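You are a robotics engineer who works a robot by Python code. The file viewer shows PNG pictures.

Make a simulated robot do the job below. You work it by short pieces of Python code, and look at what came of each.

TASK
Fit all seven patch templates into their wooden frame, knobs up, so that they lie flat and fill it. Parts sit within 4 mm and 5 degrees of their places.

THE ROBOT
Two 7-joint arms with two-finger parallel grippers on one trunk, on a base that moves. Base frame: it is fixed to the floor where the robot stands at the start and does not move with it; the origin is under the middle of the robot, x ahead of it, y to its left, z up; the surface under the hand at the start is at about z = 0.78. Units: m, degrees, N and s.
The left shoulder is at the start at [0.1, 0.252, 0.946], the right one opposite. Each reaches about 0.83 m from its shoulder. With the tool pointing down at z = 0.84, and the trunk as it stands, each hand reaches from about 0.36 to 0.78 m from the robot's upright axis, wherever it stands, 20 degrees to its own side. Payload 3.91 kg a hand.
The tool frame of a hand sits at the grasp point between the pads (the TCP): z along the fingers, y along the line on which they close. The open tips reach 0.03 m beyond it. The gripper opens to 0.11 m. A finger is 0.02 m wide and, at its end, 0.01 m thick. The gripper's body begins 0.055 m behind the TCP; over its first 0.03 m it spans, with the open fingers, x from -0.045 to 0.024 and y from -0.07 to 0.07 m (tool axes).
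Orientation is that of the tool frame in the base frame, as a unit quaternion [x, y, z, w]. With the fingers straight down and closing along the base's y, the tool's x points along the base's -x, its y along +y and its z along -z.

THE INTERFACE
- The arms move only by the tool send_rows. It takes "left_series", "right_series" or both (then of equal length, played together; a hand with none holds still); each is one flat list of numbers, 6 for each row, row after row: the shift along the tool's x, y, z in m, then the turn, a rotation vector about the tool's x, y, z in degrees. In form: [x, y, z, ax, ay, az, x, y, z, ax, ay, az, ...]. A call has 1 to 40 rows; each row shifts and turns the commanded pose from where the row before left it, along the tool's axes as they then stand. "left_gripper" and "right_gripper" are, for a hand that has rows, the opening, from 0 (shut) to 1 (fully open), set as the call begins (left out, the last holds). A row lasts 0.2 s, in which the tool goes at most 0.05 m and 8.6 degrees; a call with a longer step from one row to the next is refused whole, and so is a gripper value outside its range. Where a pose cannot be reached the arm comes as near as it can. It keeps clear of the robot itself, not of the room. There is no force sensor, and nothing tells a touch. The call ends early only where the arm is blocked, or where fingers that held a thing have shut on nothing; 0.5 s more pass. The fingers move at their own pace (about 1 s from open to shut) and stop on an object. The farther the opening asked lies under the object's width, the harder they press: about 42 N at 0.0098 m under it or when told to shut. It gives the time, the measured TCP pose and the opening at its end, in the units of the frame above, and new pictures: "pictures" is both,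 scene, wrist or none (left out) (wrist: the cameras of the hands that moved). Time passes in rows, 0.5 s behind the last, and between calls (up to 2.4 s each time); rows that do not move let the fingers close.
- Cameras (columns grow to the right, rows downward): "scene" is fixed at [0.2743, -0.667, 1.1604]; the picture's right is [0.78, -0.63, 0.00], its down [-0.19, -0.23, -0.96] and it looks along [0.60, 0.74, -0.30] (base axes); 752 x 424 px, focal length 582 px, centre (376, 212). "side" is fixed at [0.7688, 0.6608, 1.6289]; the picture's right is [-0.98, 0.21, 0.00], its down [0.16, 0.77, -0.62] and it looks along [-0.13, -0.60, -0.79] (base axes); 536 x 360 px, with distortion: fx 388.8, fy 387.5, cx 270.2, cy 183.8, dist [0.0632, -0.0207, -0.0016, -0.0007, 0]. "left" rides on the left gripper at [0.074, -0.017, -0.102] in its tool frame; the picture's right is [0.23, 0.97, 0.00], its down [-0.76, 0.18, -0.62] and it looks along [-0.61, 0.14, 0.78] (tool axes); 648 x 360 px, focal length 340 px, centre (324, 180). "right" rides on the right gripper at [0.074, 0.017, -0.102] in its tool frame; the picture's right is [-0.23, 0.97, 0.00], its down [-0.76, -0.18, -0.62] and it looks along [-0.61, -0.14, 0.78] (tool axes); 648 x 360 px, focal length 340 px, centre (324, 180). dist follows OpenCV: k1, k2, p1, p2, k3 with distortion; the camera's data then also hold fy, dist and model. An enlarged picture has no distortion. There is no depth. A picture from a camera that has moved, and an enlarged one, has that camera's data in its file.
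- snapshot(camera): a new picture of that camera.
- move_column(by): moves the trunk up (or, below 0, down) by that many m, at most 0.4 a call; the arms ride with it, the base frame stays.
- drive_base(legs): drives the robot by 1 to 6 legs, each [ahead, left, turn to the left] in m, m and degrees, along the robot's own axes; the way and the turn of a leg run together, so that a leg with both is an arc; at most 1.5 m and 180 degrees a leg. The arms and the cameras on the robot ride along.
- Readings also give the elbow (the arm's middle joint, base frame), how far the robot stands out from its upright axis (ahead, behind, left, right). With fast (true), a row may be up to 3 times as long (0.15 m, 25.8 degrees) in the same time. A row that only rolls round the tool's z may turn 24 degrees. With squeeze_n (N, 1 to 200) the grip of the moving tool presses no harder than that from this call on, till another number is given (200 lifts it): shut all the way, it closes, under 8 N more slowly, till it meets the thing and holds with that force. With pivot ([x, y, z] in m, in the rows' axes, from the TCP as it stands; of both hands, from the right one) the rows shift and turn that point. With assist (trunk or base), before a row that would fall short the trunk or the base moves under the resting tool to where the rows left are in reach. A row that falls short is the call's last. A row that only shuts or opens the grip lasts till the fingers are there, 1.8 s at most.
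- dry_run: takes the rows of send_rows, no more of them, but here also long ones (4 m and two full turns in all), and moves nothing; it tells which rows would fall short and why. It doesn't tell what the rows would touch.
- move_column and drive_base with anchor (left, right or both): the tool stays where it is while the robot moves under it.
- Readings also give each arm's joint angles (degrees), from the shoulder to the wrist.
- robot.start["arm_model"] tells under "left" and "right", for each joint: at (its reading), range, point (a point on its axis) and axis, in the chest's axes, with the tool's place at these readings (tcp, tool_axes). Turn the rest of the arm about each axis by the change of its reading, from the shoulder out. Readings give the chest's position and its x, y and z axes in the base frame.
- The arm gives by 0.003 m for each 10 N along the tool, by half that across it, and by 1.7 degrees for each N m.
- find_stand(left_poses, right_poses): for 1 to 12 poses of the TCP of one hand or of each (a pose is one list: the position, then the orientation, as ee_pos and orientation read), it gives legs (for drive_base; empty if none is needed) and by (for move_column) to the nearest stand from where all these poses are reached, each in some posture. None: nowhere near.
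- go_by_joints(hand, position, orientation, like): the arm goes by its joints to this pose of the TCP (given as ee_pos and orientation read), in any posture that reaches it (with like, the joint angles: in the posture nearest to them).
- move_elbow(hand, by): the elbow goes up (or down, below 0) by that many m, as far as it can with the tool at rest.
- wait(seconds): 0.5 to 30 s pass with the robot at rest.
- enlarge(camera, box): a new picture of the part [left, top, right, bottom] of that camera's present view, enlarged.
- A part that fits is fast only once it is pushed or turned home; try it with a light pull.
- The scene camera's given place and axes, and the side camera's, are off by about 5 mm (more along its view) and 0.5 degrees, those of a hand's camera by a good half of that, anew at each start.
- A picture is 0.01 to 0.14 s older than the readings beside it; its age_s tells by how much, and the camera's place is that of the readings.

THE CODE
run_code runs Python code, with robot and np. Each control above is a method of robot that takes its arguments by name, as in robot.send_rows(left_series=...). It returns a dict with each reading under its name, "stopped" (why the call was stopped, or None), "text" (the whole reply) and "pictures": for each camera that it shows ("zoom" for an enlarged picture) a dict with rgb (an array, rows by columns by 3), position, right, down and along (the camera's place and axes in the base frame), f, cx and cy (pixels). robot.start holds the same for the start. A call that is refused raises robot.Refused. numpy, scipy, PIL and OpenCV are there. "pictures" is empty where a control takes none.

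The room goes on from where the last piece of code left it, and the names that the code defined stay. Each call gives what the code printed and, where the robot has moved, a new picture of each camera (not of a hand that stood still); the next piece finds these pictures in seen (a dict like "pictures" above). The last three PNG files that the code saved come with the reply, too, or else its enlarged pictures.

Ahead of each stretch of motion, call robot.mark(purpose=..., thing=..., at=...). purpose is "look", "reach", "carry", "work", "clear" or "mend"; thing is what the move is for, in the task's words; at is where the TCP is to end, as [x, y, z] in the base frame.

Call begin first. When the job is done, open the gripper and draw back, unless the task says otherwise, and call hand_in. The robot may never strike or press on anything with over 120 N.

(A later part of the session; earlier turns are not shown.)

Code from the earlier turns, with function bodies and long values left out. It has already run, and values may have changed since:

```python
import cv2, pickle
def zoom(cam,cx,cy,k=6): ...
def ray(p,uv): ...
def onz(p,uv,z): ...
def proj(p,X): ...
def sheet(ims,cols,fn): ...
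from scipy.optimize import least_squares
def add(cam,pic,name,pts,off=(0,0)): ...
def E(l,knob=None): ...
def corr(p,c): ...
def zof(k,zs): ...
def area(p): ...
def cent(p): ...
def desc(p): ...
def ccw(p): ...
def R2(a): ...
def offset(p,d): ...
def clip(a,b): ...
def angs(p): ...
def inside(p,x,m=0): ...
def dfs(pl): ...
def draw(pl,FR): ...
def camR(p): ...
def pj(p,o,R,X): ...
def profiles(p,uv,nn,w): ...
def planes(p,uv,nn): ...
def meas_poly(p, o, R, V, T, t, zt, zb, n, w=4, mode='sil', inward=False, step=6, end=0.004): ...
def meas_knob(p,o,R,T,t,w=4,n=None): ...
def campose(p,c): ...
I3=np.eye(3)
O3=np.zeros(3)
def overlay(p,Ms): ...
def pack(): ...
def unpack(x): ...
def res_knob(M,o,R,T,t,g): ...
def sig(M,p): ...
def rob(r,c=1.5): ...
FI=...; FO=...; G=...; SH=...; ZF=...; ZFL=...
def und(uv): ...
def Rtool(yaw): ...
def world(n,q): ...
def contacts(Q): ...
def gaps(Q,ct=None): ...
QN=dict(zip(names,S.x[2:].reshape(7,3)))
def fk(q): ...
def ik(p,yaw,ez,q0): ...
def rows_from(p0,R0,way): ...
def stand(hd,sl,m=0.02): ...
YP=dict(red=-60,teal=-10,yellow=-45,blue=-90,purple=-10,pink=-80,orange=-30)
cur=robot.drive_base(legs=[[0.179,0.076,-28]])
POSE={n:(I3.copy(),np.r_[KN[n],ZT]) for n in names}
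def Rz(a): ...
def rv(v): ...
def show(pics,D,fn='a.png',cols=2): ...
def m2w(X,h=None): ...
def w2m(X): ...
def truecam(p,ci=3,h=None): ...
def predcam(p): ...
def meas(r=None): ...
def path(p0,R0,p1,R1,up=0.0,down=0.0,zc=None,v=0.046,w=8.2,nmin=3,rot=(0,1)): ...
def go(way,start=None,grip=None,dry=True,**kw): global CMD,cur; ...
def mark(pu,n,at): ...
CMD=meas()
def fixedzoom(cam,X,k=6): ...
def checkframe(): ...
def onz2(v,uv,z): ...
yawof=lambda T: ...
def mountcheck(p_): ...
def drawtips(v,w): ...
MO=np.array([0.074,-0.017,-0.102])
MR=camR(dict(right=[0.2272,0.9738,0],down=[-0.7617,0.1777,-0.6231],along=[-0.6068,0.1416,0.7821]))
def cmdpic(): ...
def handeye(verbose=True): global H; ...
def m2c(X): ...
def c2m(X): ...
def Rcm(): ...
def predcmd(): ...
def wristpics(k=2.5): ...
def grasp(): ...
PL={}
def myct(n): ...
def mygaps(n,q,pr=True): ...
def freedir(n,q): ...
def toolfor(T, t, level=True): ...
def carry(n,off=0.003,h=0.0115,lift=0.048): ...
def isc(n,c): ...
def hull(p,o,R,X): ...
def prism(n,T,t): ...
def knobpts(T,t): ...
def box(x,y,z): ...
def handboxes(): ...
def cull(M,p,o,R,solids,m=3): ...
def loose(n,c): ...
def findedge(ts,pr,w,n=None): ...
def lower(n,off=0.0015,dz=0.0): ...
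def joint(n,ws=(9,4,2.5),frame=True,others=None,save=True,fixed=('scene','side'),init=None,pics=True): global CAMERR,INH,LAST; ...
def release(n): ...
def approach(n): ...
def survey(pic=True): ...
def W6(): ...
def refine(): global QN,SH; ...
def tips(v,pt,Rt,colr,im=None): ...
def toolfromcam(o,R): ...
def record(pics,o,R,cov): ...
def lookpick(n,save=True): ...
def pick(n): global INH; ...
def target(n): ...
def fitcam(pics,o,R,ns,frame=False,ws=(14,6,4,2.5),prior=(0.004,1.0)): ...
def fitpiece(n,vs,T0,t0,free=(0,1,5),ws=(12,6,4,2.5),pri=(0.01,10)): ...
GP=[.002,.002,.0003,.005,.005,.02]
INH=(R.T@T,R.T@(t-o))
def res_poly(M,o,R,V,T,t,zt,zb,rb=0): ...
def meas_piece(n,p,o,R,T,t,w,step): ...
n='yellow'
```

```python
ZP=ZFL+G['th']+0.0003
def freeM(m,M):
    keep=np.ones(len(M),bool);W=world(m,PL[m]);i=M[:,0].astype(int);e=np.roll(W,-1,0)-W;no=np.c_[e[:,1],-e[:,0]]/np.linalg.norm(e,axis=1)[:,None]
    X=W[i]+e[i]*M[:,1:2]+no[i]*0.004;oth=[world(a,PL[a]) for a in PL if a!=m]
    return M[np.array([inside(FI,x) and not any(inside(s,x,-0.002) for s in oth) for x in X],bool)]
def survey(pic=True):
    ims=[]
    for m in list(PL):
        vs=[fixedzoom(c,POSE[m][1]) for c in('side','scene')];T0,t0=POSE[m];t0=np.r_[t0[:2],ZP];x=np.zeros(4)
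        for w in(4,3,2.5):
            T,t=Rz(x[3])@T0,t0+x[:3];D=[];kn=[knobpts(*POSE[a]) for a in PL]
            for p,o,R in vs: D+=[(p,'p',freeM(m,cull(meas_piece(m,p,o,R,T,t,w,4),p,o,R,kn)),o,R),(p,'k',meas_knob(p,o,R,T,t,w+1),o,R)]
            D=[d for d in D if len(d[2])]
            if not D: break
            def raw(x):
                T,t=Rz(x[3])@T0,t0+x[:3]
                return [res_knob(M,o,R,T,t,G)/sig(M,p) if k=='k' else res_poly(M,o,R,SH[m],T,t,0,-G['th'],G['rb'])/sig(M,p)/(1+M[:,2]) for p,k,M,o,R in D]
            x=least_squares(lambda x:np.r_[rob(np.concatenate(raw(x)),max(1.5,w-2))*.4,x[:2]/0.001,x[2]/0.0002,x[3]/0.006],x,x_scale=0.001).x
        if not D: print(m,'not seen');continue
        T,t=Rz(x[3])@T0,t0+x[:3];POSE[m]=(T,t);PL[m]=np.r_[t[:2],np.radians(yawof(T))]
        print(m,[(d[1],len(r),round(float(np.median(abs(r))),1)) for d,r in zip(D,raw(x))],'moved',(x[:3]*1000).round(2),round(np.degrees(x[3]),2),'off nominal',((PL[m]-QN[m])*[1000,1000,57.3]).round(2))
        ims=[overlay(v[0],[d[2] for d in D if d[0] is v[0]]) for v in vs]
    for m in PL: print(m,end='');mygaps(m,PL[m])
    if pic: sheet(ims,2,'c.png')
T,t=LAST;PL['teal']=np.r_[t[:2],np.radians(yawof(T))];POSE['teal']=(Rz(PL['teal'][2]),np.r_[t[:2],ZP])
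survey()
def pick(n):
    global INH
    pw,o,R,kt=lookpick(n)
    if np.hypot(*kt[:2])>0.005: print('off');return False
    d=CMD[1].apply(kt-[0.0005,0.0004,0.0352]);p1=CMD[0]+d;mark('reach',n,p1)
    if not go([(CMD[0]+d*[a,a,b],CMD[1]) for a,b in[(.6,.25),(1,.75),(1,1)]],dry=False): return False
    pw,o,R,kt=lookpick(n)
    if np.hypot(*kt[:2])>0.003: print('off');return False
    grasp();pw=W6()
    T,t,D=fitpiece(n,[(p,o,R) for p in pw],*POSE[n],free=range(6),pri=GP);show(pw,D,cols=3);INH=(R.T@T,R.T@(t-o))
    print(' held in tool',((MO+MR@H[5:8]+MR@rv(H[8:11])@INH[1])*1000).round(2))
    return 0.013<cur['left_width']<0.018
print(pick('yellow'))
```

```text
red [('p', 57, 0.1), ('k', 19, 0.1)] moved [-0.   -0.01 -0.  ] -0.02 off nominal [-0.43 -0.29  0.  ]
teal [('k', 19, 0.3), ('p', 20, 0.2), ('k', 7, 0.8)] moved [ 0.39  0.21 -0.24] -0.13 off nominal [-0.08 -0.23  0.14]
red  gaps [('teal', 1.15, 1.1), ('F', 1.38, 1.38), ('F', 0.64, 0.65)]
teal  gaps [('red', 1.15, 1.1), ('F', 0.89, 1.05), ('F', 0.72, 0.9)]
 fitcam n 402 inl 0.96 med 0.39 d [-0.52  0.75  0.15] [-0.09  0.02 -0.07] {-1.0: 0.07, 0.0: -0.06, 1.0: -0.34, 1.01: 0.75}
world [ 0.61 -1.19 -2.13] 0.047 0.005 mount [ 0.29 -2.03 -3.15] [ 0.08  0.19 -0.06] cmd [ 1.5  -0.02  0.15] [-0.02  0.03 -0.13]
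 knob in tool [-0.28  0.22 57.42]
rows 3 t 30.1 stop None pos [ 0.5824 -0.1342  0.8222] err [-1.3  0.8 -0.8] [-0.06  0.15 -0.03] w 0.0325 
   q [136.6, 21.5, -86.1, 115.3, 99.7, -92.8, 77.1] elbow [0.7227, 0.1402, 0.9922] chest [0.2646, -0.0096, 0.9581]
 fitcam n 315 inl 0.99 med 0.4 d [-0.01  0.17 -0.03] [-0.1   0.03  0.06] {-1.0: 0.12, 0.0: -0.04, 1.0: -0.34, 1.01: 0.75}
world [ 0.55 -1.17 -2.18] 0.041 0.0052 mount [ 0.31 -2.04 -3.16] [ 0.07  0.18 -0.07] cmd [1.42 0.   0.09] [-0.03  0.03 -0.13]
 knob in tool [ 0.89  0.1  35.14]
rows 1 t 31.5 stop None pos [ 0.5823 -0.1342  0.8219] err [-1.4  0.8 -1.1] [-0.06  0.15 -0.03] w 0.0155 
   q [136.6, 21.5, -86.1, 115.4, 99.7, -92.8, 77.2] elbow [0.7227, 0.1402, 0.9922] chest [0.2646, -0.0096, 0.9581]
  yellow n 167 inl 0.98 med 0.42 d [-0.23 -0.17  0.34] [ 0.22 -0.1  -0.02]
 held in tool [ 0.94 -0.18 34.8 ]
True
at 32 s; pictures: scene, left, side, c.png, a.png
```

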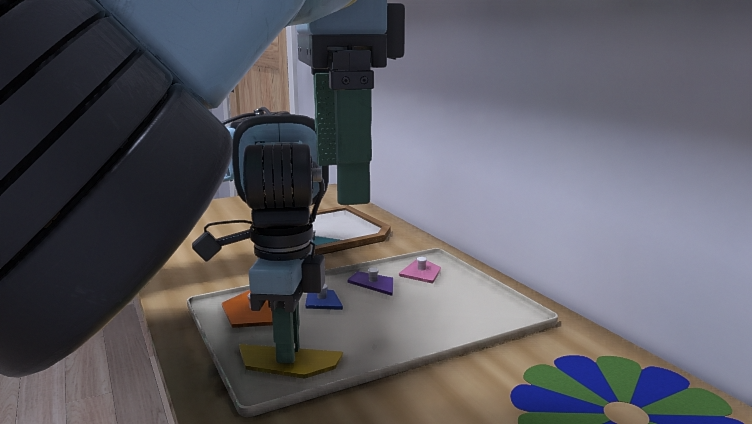

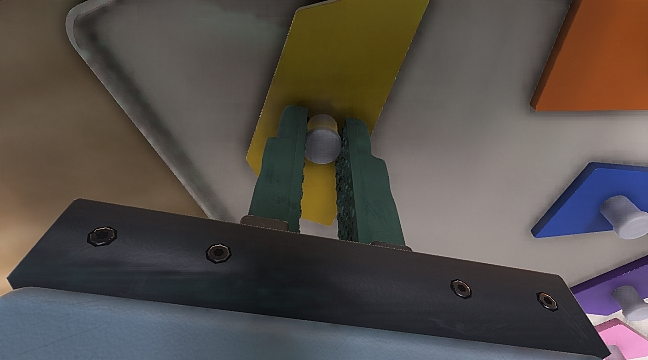

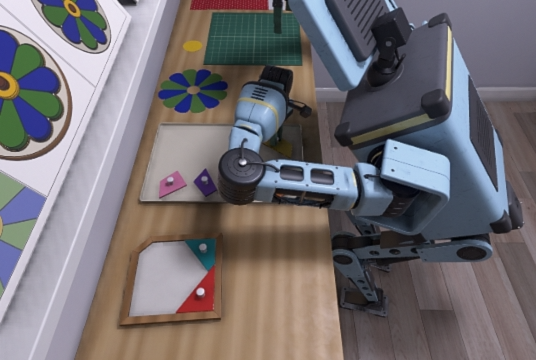

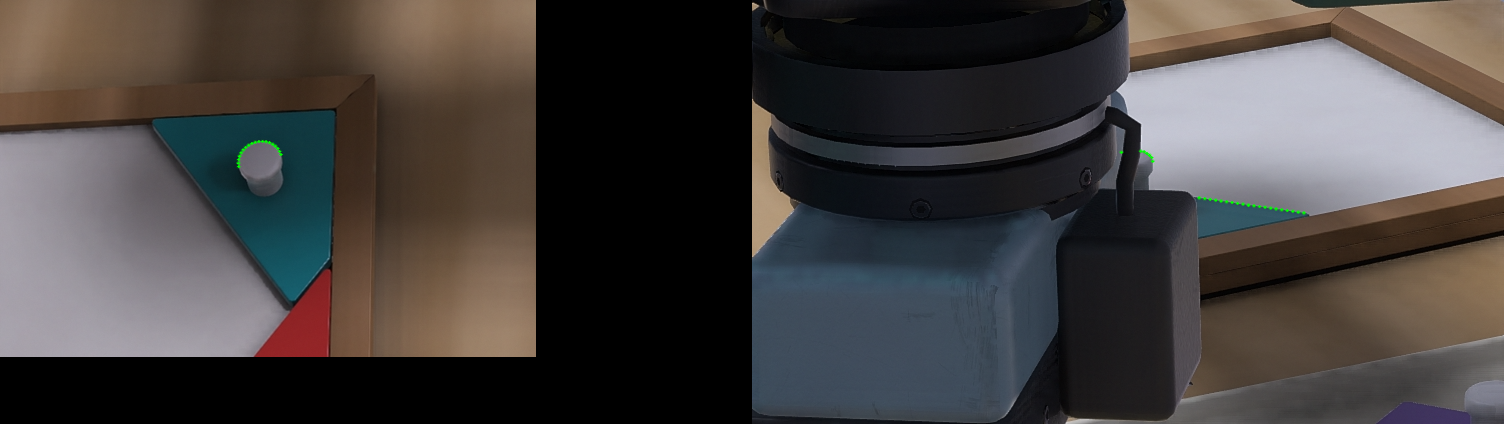

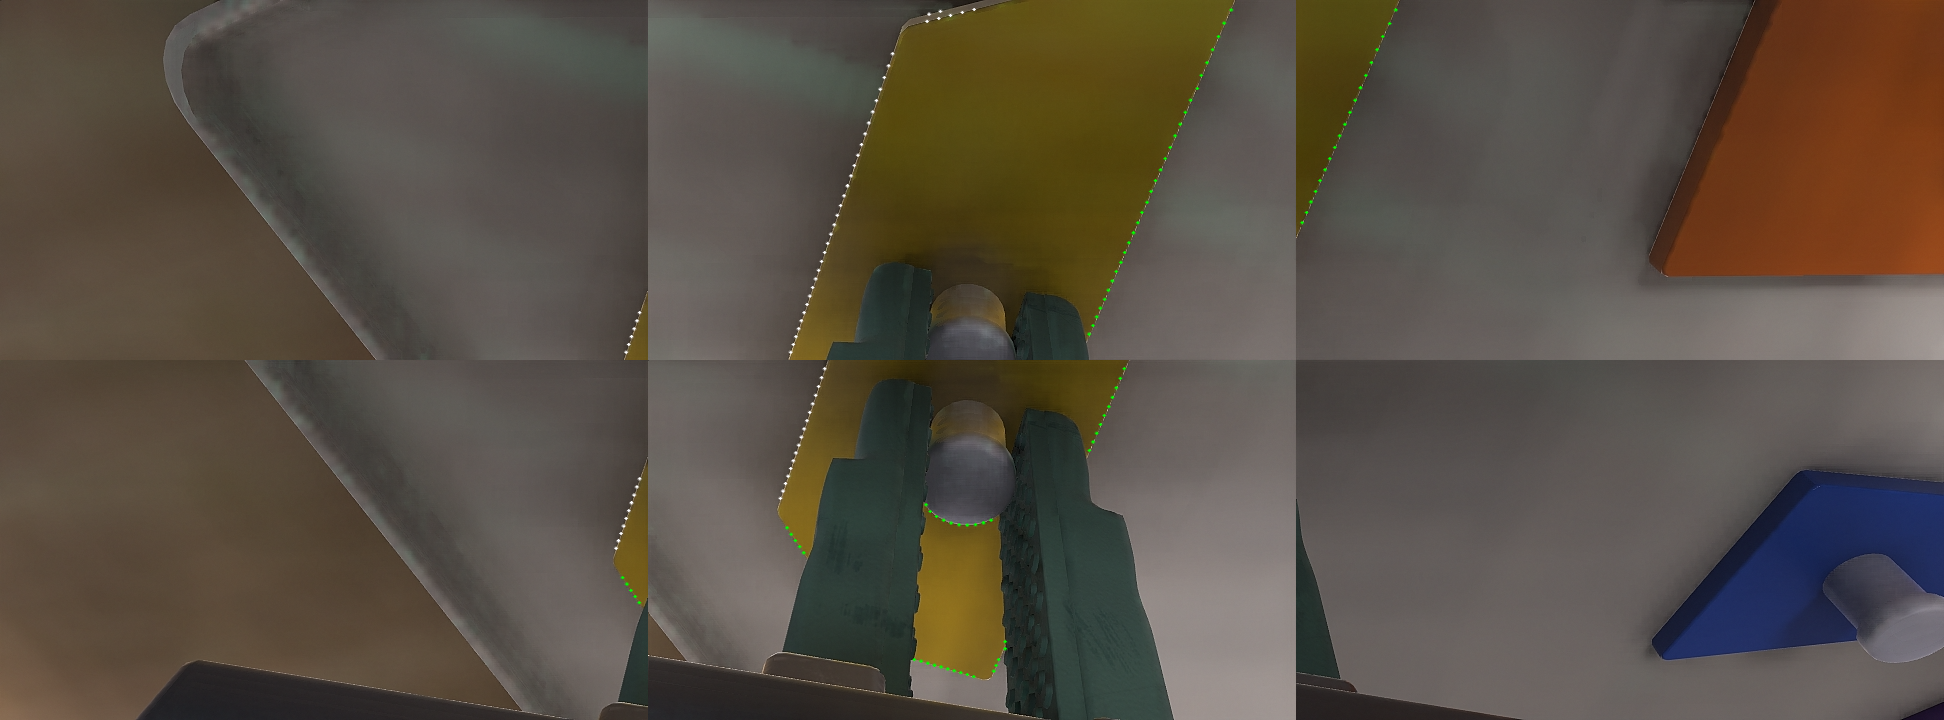

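```python
def joint(n,ws=(12,7,4,2.5),save=True,fixed=('scene','side'),init=None,pics=True):
    global INH,LAST,CAMERR
    others=list(PL)
    o0,R0=predcmd();T0,t0=R0@INH[0],o0+R0@INH[1]
    pw=W6();vf=[fixedzoom(c,t0) for c in fixed]
    x=np.zeros(12);HB=handboxes()
    if init is not None: x[:6]=init
    def un(x):
        o,R=o0+x[:3],rv(x[3:6])@R0;return o,R,rv(x[9:])@R@INH[0],o+R@INH[1]+x[6:9]
    for w in ws:
        o,R,T,t=un(x);D=[];kn=[knobpts(*POSE[m]) for m in others]
        for p,oo,RR,wr in [(p,o,R,True) for p in pw]+[(*v,False) for v in vf]:
            D.append((p,'h',cull(meas_piece(n,p,oo,RR,T,t,min(w,3 if wr else 6),8 if wr else 4),p,oo,RR,HB+kn+[knobpts(T,t)]),wr,oo,RR))
            D.append((p,'k',cull(meas_knob(p,oo,RR,T,t,min(w,4)),p,oo,RR,HB,1),wr,oo,RR))
            if not wr: continue
            occ=HB+kn+[prism(n,T,t)]
            for nm,V,inw in(('FI',FI,True),('FO',FO,False)):
                D.append((p,nm,cull(meas_poly(p,o,R,V,I3,O3,ZF,ZFL,None,w,'top',inw,10),p,o,R,occ+[prism(m,*POSE[m]) for m in others],w+3),True,o,R))
            for m in others:
                D.append((p,m,freeM(m,cull(meas_piece(m,p,o,R,*POSE[m],w,10),p,o,R,occ)),True,o,R))
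                D.append((p,'k'+m,cull(meas_knob(p,o,R,*POSE[m],w),p,o,R,HB),True,o,R))
        D=[d for d in D if len(d[2])]
        def raw(x):
            o,R,T,t=un(x);r=[]
            for p,k,M,wr,oo,RR in D:
                if wr: oo,RR=o,R
                if k=='h': e=res_poly(M,oo,RR,SH[n],T,t,0,-G['th'],G['rb'])/(1+M[:,2])
                elif k=='k': e=res_knob(M,oo,RR,T,t,G)
                elif k=='FI': e=res_poly(M,oo,RR,FI,I3,O3,ZF,ZFL)
                elif k=='FO': e=res_poly(M,oo,RR,FO,I3,O3,ZF,ZFL)/2
                elif k[0]=='k': e=res_knob(M,oo,RR,*POSE[k[1:]],G)
                else: e=res_poly(M,oo,RR,SH[k],*POSE[k],0,-G['th'],G['rb'])/(1+M[:,2])
                r.append(e/sig(M,p))
            return r
        f=lambda x:np.r_[rob(np.concatenate(raw(x)),max(1.5,w-2))*0.4,x[:3]/0.001,x[3:6]/np.radians(0.2),x[6:9]/0.0003,x[9:]/np.radians(0.3)]
        S=least_squares(f,x,x_scale=0.001);x=S.x
    o,R,T,t=un(x);cov=np.linalg.inv(S.jac.T@S.jac);grp={}
    for d,r in zip(D,raw(x)): grp.setdefault(d[1]+('' if d[3] else '@%d'%d[0]['f']),[]).extend(r)
    print(' ',{k:(len(v),round(float(np.median(np.abs(v))),1)) for k,v in grp.items()})
    print('  cam d',(x[:3]*1000).round(2),np.degrees(x[3:6]).round(2),'in-hand d',(x[6:9]*1000).round(2),np.degrees(x[9:]).round(2))
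    print('  piece',t,'yaw',round(yawof(T),2),'tilt',np.degrees(T[:2,2]).round(2),'above seat',round((t[2]-ZP)*1000,2))
    if pics: show(pw,D,'a.png',3);show([v[0] for v in vf],D,'b.png')
    if save: INH=(R.T@T,R.T@(t-o));record(pw,o,R,cov[:6,:6]);handeye(False)
    o1,R1=predcmd();CAMERR=np.r_[o-o1,cv2.Rodrigues(R@R1.T)[0].ravel()]
    LAST=(T,t);mygaps(n,np.r_[t[:2],np.radians(yawof(T))])
    return T,t
ZP=ZFL+G['th']+0.0002
if carry('yellow'): joint('yellow')
```

```text
gaps [('teal', 1.17, 1.23), ('F', 0.52, 0.61), ('F', 0.37, 0.42), ('F', 0.54, 0.58)]
 free [-0.1564  0.9877  0.    ] 0.3
rows 14 t 35.3 stop None pos [0.9214 0.1753 0.8386] err [0.1 1.8 0. ] [ 0.02  0.03 -0.  ] w 0.0154 
   q [135.6, 61.9, -85.6, 79.2, 91.4, -101.0, 47.0] elbow [0.6899, 0.3662, 0.9693] chest [0.2647, -0.0096, 0.9579]
  {'h': (140, 0.6), 'FI': (93, 0.7), 'FO': (175, 0.4), 'red': (99, 0.4), 'k': (8, 0.2), 'h@3478': (197, 0.3), 'h@2313': (73, 0.7)}
  cam d [0.25 0.2  1.12] [-0.    0.12  0.16] in-hand d [ 0.27  0.14 -0.19] [ 0.05 -0.31 -0.14]
  piece [0.9215 0.174  0.8059] yaw 46.55 tilt [-0.06 -0.34] above seat 12.21
world [ 0.53 -1.18 -2.18] 0.034 0.0052 mount [ 0.3  -2.05 -3.19] [ 0.09  0.19 -0.06] cmd [1.42 0.04 0.24] [-0.01  0.01 -0.12]
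  gaps [('teal', 2.53, 2.58), ('F', 3.92, 4.03), ('F', 3.33, 3.39), ('F', 1.32, 1.37)]
at 35 s; pictures: scene, left, side, a.png, b.png
```

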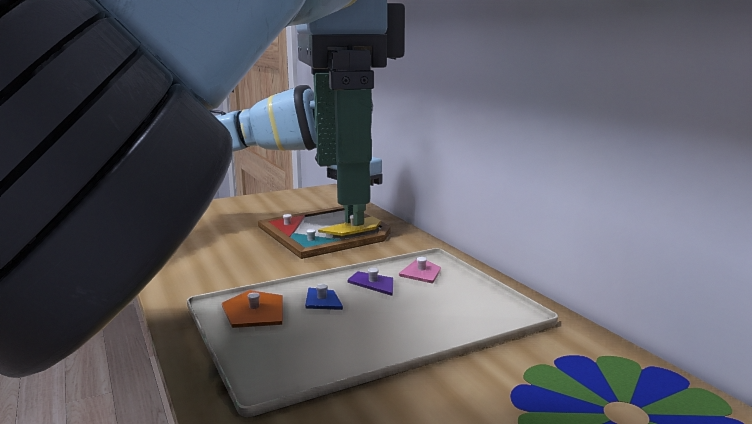

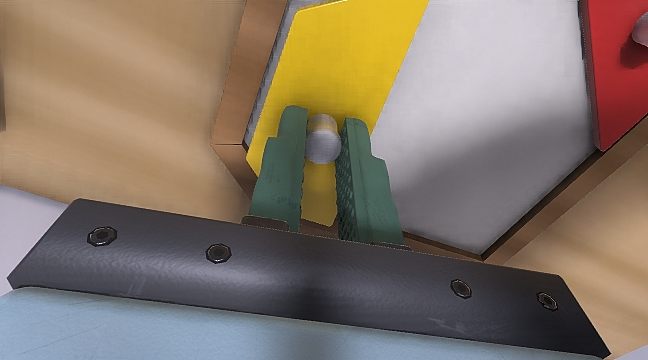

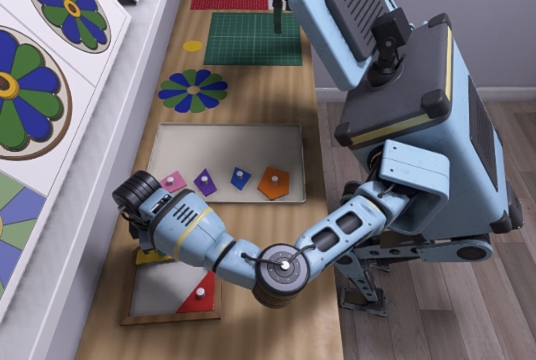

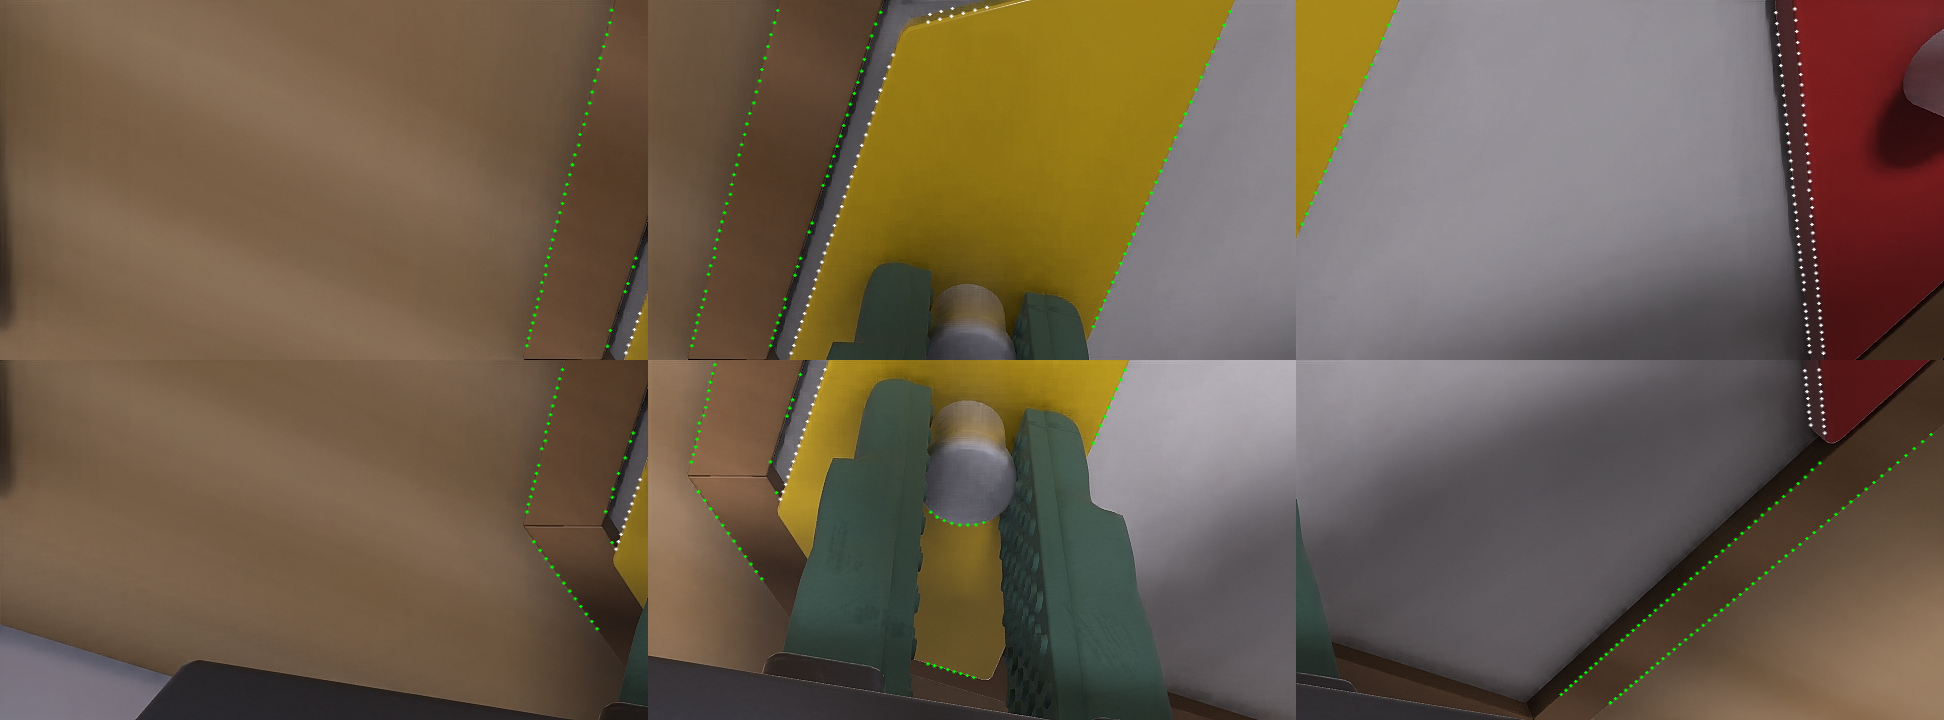

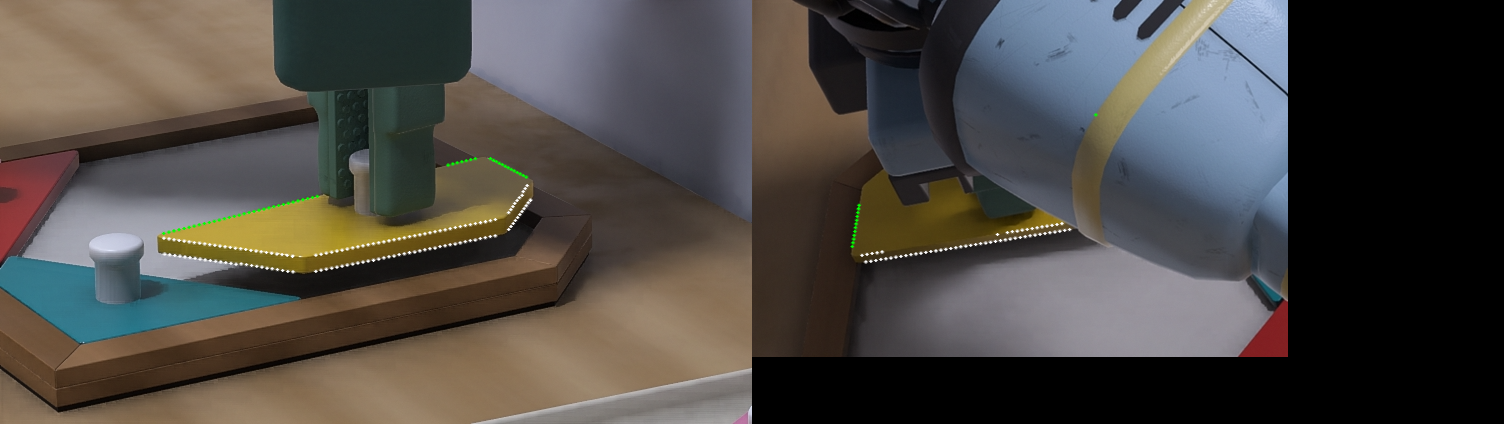

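```python
if lower('yellow',off=0.0023,dz=0.0): joint('yellow',ws=(6,4,2.5),init=CAMERR,save=False,pics=False)
sheet([fixedzoom(c,LAST[1])[0]['rgb'] for c in('scene','side')],2,'b.png')
```

```text
correction [  0.29  -3.5  -12.27] -0.01
rows 5 t 36.5 stop None pos [0.9227 0.1709 0.8277] err [1.1 0.9 1.4] [-0.1   0.03  0.01] w 0.0154 
   q [135.7, 61.9, -87.9, 79.6, 91.9, -98.7, 47.5] elbow [0.6845, 0.3682, 0.9666] chest [0.2646, -0.0096, 0.958]
  {'h': (136, 0.6), 'FO': (161, 0.4), 'FI': (39, 0.4), 'red': (98, 0.4), 'k': (8, 0.4), 'h@3476': (125, 0.2), 'h@2313': (58, 0.8)}
  cam d [0.02 0.14 0.95] [-0.1   0.06  0.18] in-hand d [ 0.09  0.03 -0.14] [-0.16 -0.04 -0.03]
  piece [0.9218 0.1704 0.7936] yaw 46.55 tilt [-0.16 -0.1 ] above seat -0.04
  gaps [('teal', 1.03, 1.07), ('F', 0.32, 0.43), ('F', 0.26, 0.32), ('F', 0.58, 0.62)]
at 37 s; pictures: scene, left, side, b.png
```

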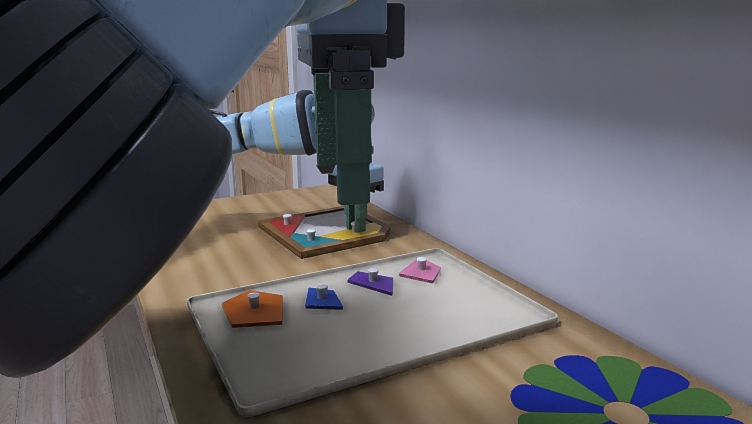

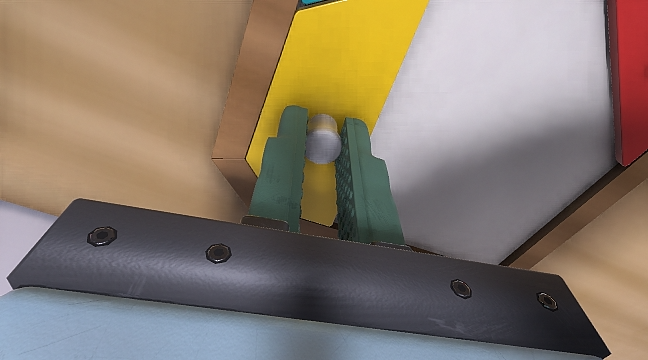

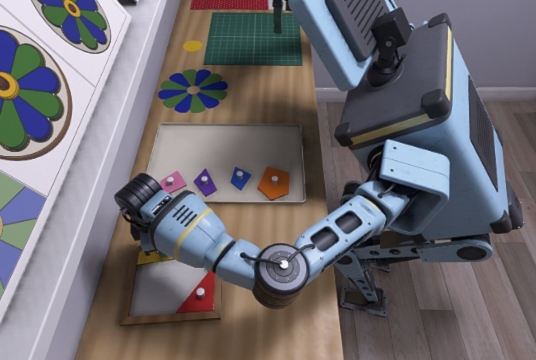

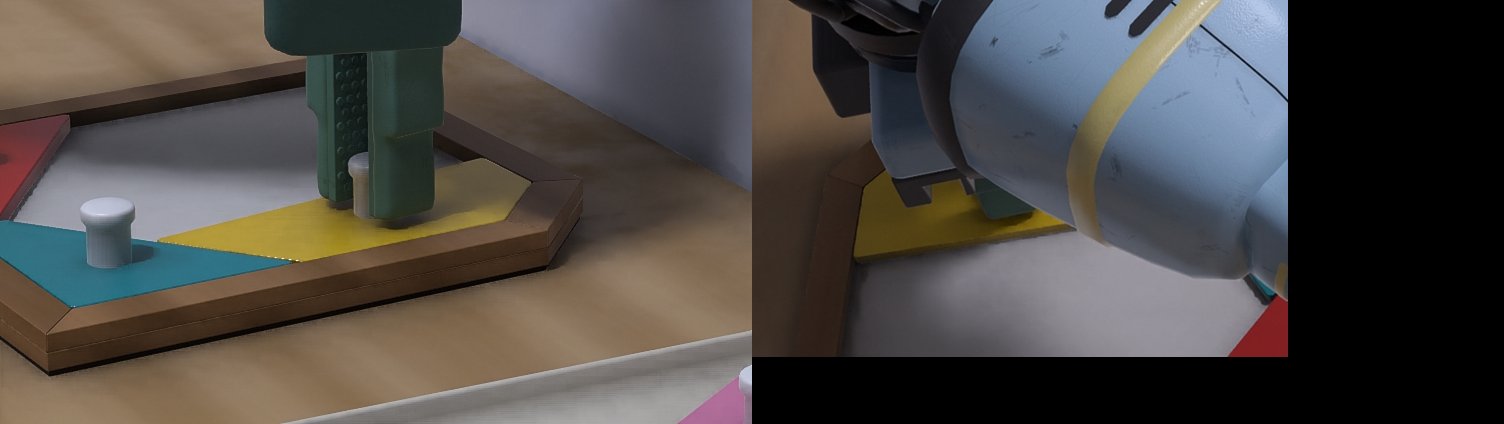

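```python
YP.update(blue=-100,purple=0)
def stillthere(n):
    T,t,D=fitpiece(n,[fixedzoom(c,POSE[n][1]) for c in('scene','side')],*POSE[n])
    return np.linalg.norm(t-POSE[n][1])<0.0008 and abs(yawof(T@POSE[n][0].T))<1 and sum(len(d[2]) for d in D)>70
if release('yellow') and approach('blue'):
    checkframe();survey()
    if stillthere('blue'): print(pick('blue'))
```

```text
rows 1 t 37.1 stop None pos [0.9212 0.1708 0.8261] err [-0.4  0.8 -0.2] [-0.1   0.03  0.01] w 0.0325 
   q [135.6, 61.9, -87.9, 79.7, 91.9, -98.6, 47.5] elbow [0.6845, 0.3682, 0.9666] chest [0.2646, -0.0096, 0.9579]
rows 16 t 40.7 stop None pos [ 0.7076 -0.0218  0.8448] err [-1.7  1.2 -0.4] [-0.07  0.09 -0.3 ] w 0.0325 
   q [135.5, 45.9, -82.4, 114.8, 99.8, -99.2, -2.3] elbow [0.7209, 0.2834, 0.9839] chest [0.2646, -0.0094, 0.9584]
  frame n 768 inl 0.73 shift [0.   0.05] -0.05
red [('p', 57, 0.1), ('k', 19, 0.4)] moved [ 0.03 -0.02  0.  ] -0.02 off nominal [-0.4  -0.31 -0.02]
teal [('k', 19, 0.2), ('p', 1, 0.6)] moved [ 0.09  0.03 -0.02] -0.0 off nominal [ 0.01 -0.21  0.14]
yellow [('p', 121, 0.2), ('k', 19, 0.5), ('p', 33, 0.2)] moved [ 0.1   0.22 -0.09] 0.17 off nominal [ 0.45 -0.48  0.26]
red  gaps [('teal', 1.19, 1.13), ('F', 1.41, 1.39), ('F', 0.68, 0.66)]
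teal  gaps [('red', 1.19, 1.13), ('yellow', 1.11, 1.0), ('F', 0.98, 1.14), ('F', 0.76, 0.94)]
yellow  gaps [('teal', 1.11, 1.0), ('F', 0.43, 0.75), ('F', 0.38, 0.55), ('F', 0.51, 0.65)]
  blue n 144 inl 0.88 med 0.31 d [-0.15 -0.08  0.  ] [0.   0.   0.16]
 fitcam n 554 inl 1.0 med 0.52 d [-0.29  0.74  0.15] [-0.15  0.18 -0.14] {-1.0: 0.48, 0.0: 0.06, 1.0: 0.19, 1.01: 0.87}
world [ 0.53 -1.23 -2.26] 0.019 0.0054 mount [ 0.26 -2.09 -3.18] [ 0.08  0.16 -0.06] cmd [1.3  0.11 0.26] [-0.02  0.03 -0.14]
 knob in tool [ 0.24  0.79 57.54]
rows 3 t 41.6 stop None pos [ 0.7102 -0.0213  0.8228] err [ 0.5  2.1 -0.1] [-0.07  0.09 -0.14] w 0.0325 
   q [133.0, 46.3, -83.4, 115.5, 97.1, -97.4, -2.3] elbow [0.7222, 0.2823, 0.9683] chest [0.2646, -0.0095, 0.9584]
 fitcam n 485 inl 1.0 med 0.5 d [ 0.72  0.88 -0.38] [-0.09  0.2   0.02] {-1.0: 0.44, 0.0: 0.01, 1.0: 0.12, 1.01: 0.6}
world [ 0.4  -1.23 -2.19] 0.008 0.0051 mount [ 0.34 -2.19 -3.33] [ 0.06  0.14 -0.07] cmd [1.27 0.17 0.18] [-0.01  0.05 -0.14]
 knob in tool [-0.   -0.51 34.72]
rows 1 t 43.2 stop None pos [ 0.7078 -0.0234  0.822 ] err [-1.9 -0.  -0.9] [-0.07  0.09 -0.14] w 0.0155 
   q [133.0, 46.2, -83.4, 115.6, 97.1, -97.4, -2.2] elbow [0.7205, 0.2828, 0.9689] chest [0.2645, -0.0095, 0.9584]
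  blue n 136 inl 0.96 med 0.66 d [0.54 0.91 0.21] [ 0.04  0.17 -0.06]
 held in tool [ 0.99 -0.13 34.5 ]
True
at 43 s; pictures: scene, left, side, c.png, a.png
```

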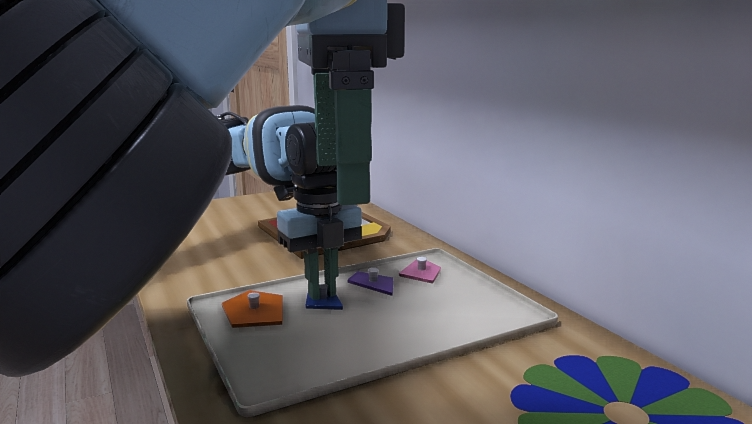

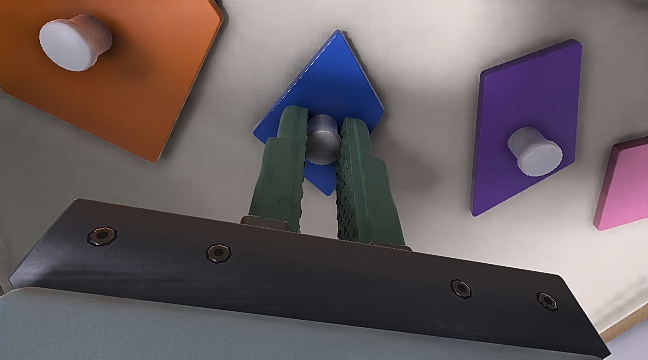

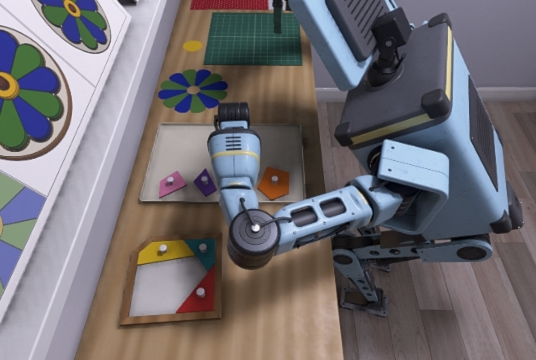

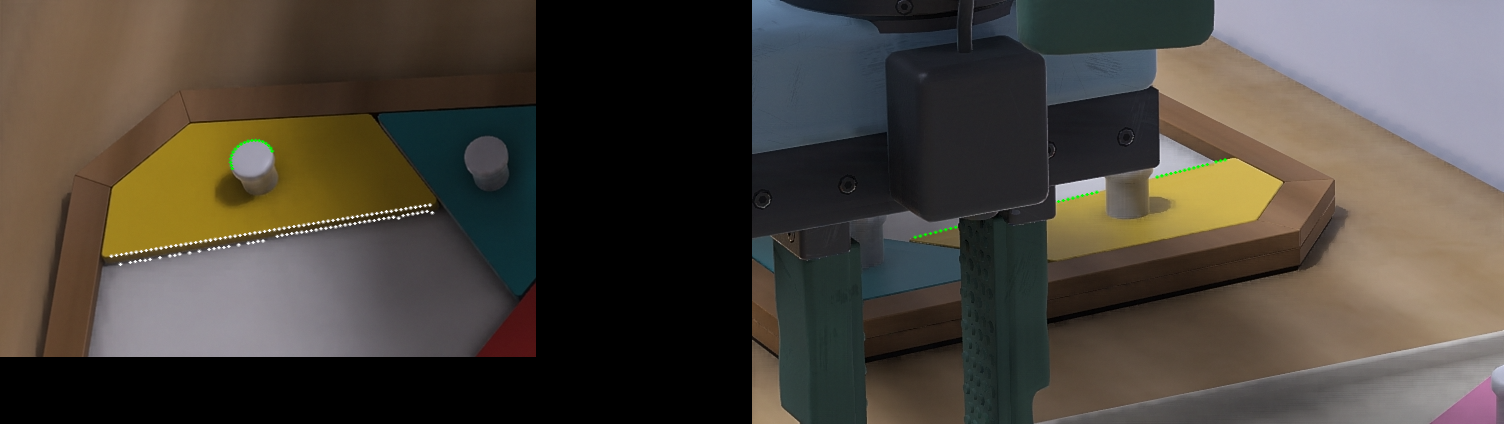

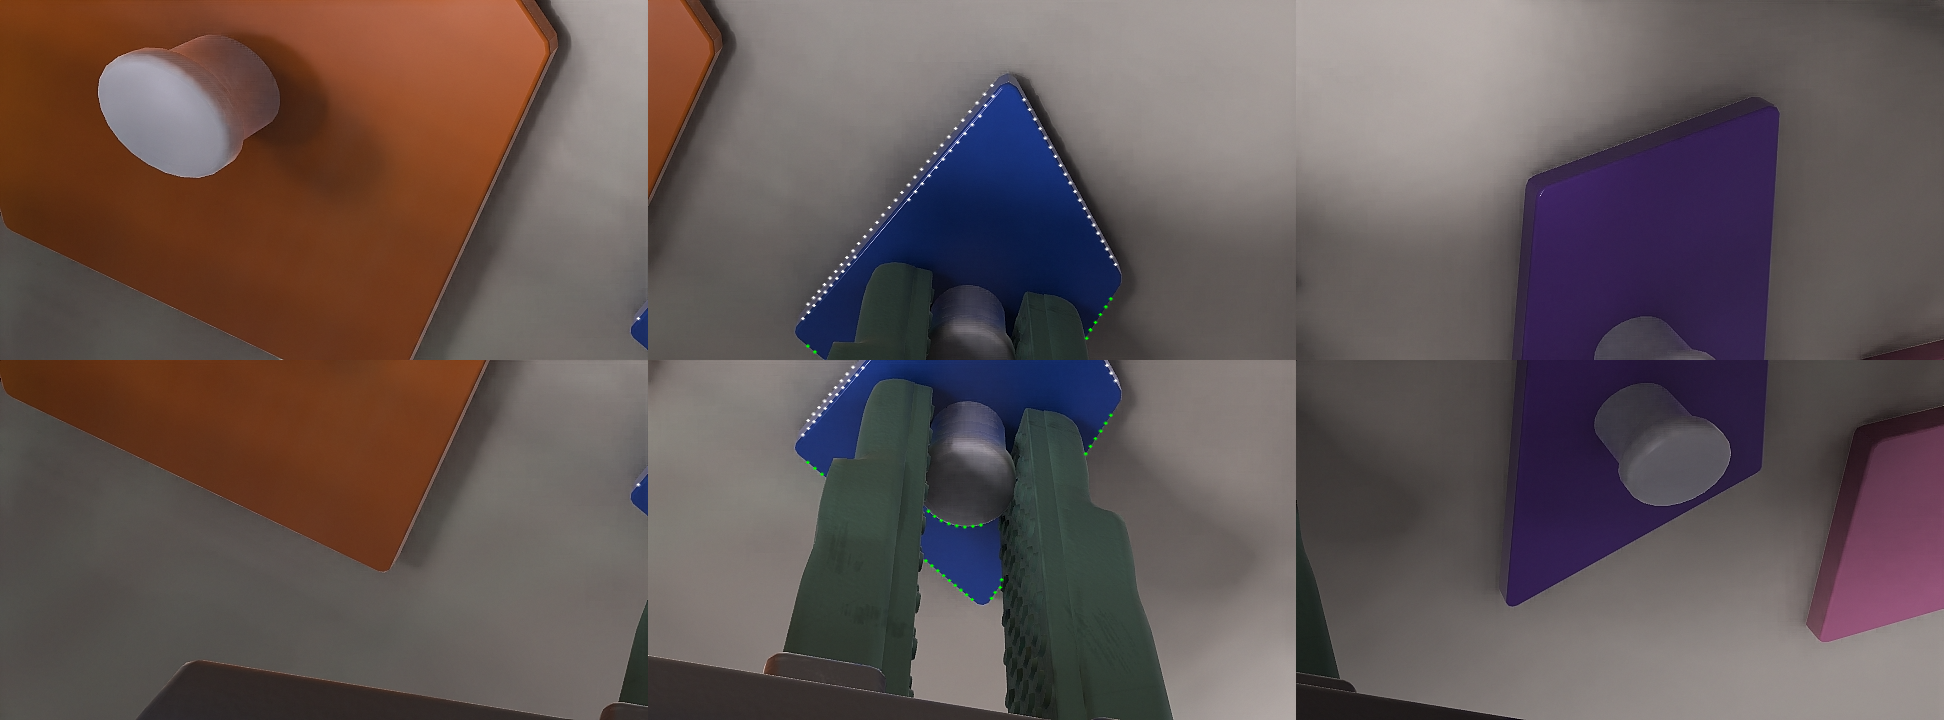

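```python
if carry('blue'): joint('blue')
```

```text
gaps [('yellow', 1.21, 1.44), ('F', 0.42, 0.46)]
 free [-0.6293  0.7771  0.    ] 0.74
rows 19 t 47.5 stop None pos [0.9613 0.221  0.838 ] err [ 1.6  1.3 -0.2] [-0.25 -0.21 -0.16] w 0.0155 
   q [137.4, 61.1, -87.9, 66.7, 90.0, -100.0, 60.1] elbow [0.6912, 0.3623, 0.9707] chest [0.2668, -0.0107, 0.9566]
  {'h': (81, 0.4), 'FI': (56, 0.4), 'FO': (162, 0.2), 'yellow': (45, 0.3), 'red': (89, 0.4), 'k': (8, 0.9), 'h@3504': (81, 0.5), 'k@3504': (3, 0.5), 'h@2313': (31, 0.7)}
  cam d [ 0.57  1.03 -0.1 ] [-0.21 -0.26  0.07] in-hand d [-0.08 -0.11  0.14] [ 0.05 -0.26 -0.03]
  piece [0.9608 0.22   0.8053] yaw 126.47 tilt [-0.42  0.25] above seat 11.57
world [ 0.38 -1.27 -2.04] 0.014 0.0046 mount [ 0.39 -2.07 -3.3 ] [ 0.08  0.13 -0.09] cmd [1.34 0.18 0.21] [-0.04  0.03 -0.15]
  gaps [('yellow', 4.02, 4.2), ('F', 1.61, 1.7)]
at 48 s; pictures: scene, left, side, a.png, b.png
```

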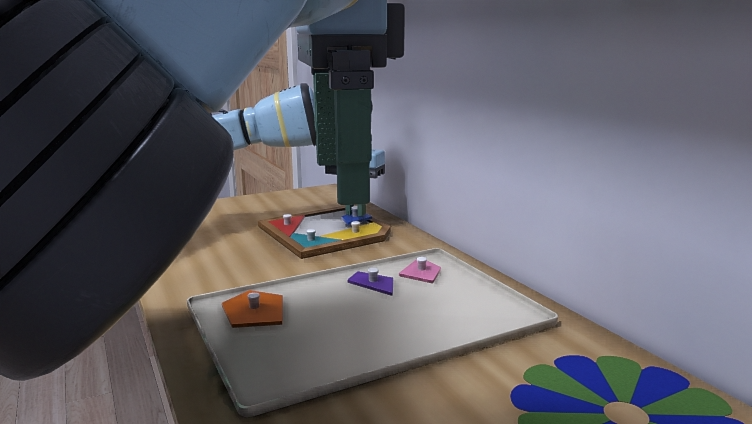

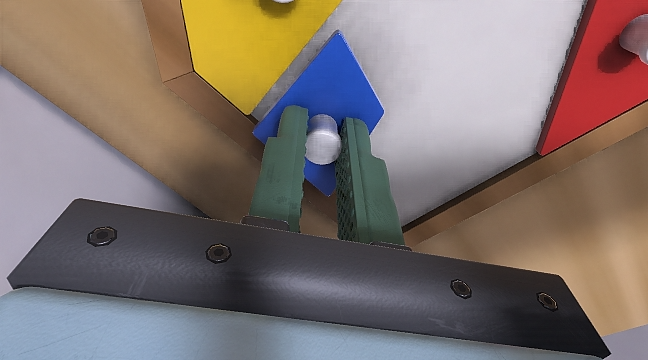

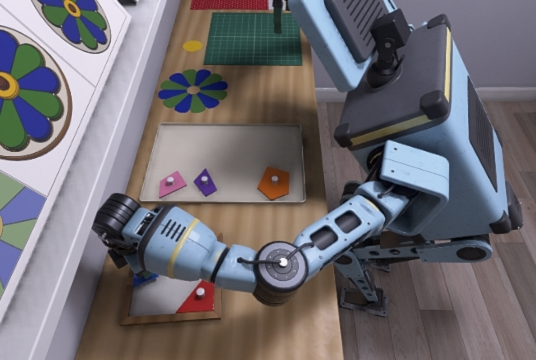

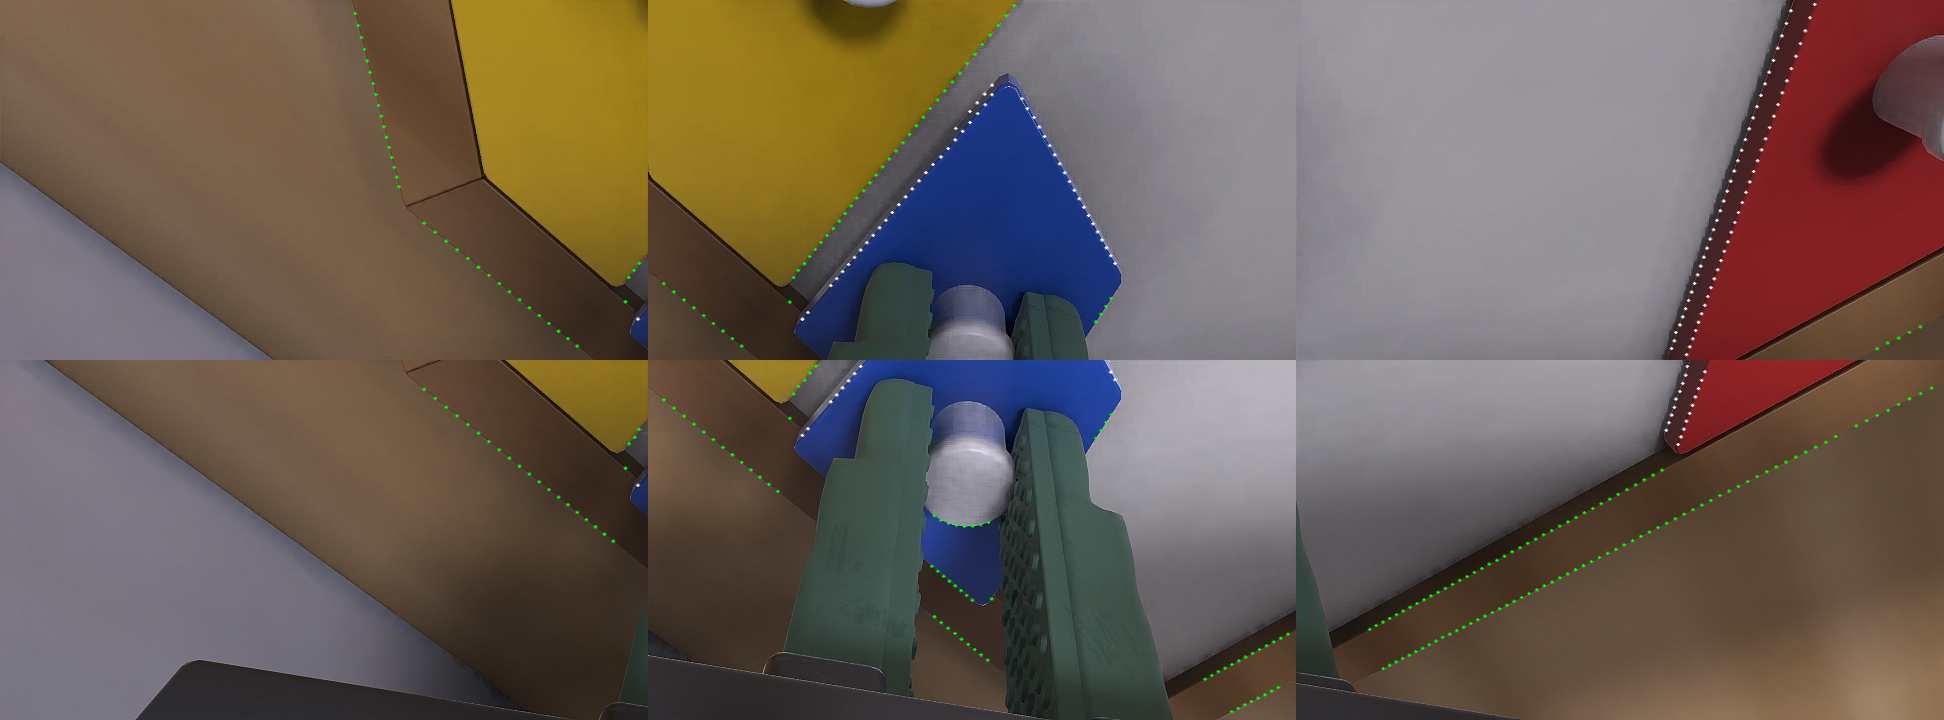

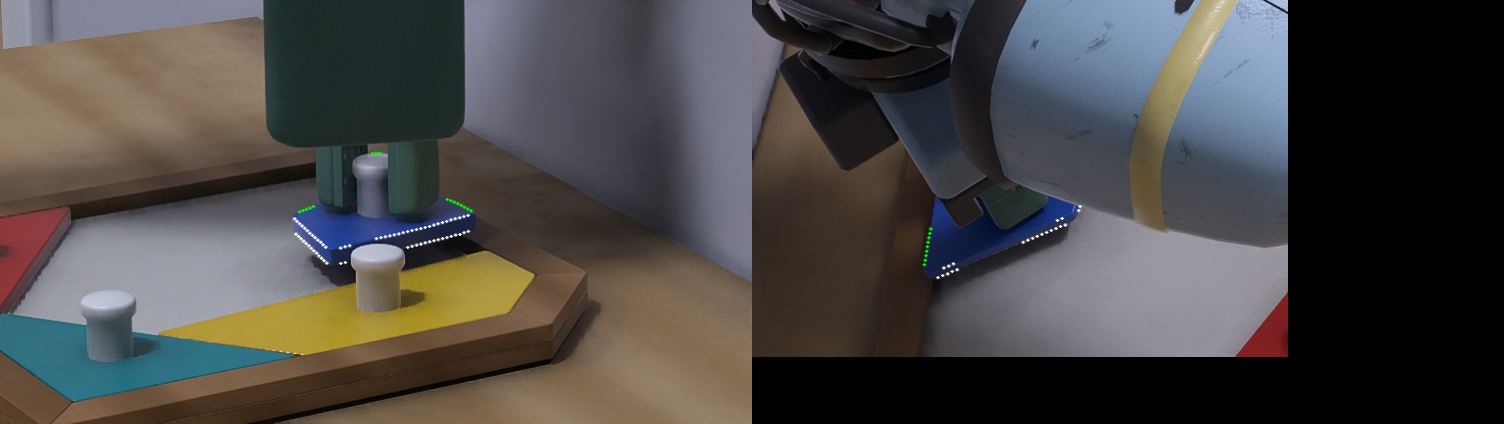

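```python
if lower('blue',off=0.0017,dz=0.0): joint('blue',ws=(6,4,2.5),init=CAMERR,save=False,pics=False)
sheet([fixedzoom(c,LAST[1])[0]['rgb'] for c in('scene','side')],2,'b.png')
```

```text
correction [  0.83  -2.81 -11.62] -0.04
rows 5 t 48.8 stop None pos [0.961  0.2173 0.827 ] err [0.5 0.4 0.4] [-0.25 -0.21 -0.23] w 0.0155 
   q [136.1, 61.0, -87.9, 67.0, 90.0, -98.8, 60.3] elbow [0.6924, 0.3629, 0.966] chest [0.2668, -0.0106, 0.9566]
  {'h': (76, 0.4), 'FO': (132, 0.3), 'yellow': (5, 0.1), 'kyellow': (11, 1.1), 'red': (91, 0.4), 'k': (8, 1.3), 'FI': (49, 0.3), 'h@3476': (49, 0.6), 'k@3476': (3, 0.5), 'h@2316': (23, 0.4)}
  cam d [0.25 0.55 0.58] [-0.17 -0.22 -0.03] in-hand d [-0.01  0.05 -0.1 ] [-0.01 -0.08  0.07]
  piece [0.9614 0.2169 0.7942] yaw 126.39 tilt [-0.49  0.27] above seat 0.55
  gaps [('yellow', 0.91, 1.18), ('F', 0.53, 0.53)]
at 49 s; pictures: scene, left, side, b.png
```

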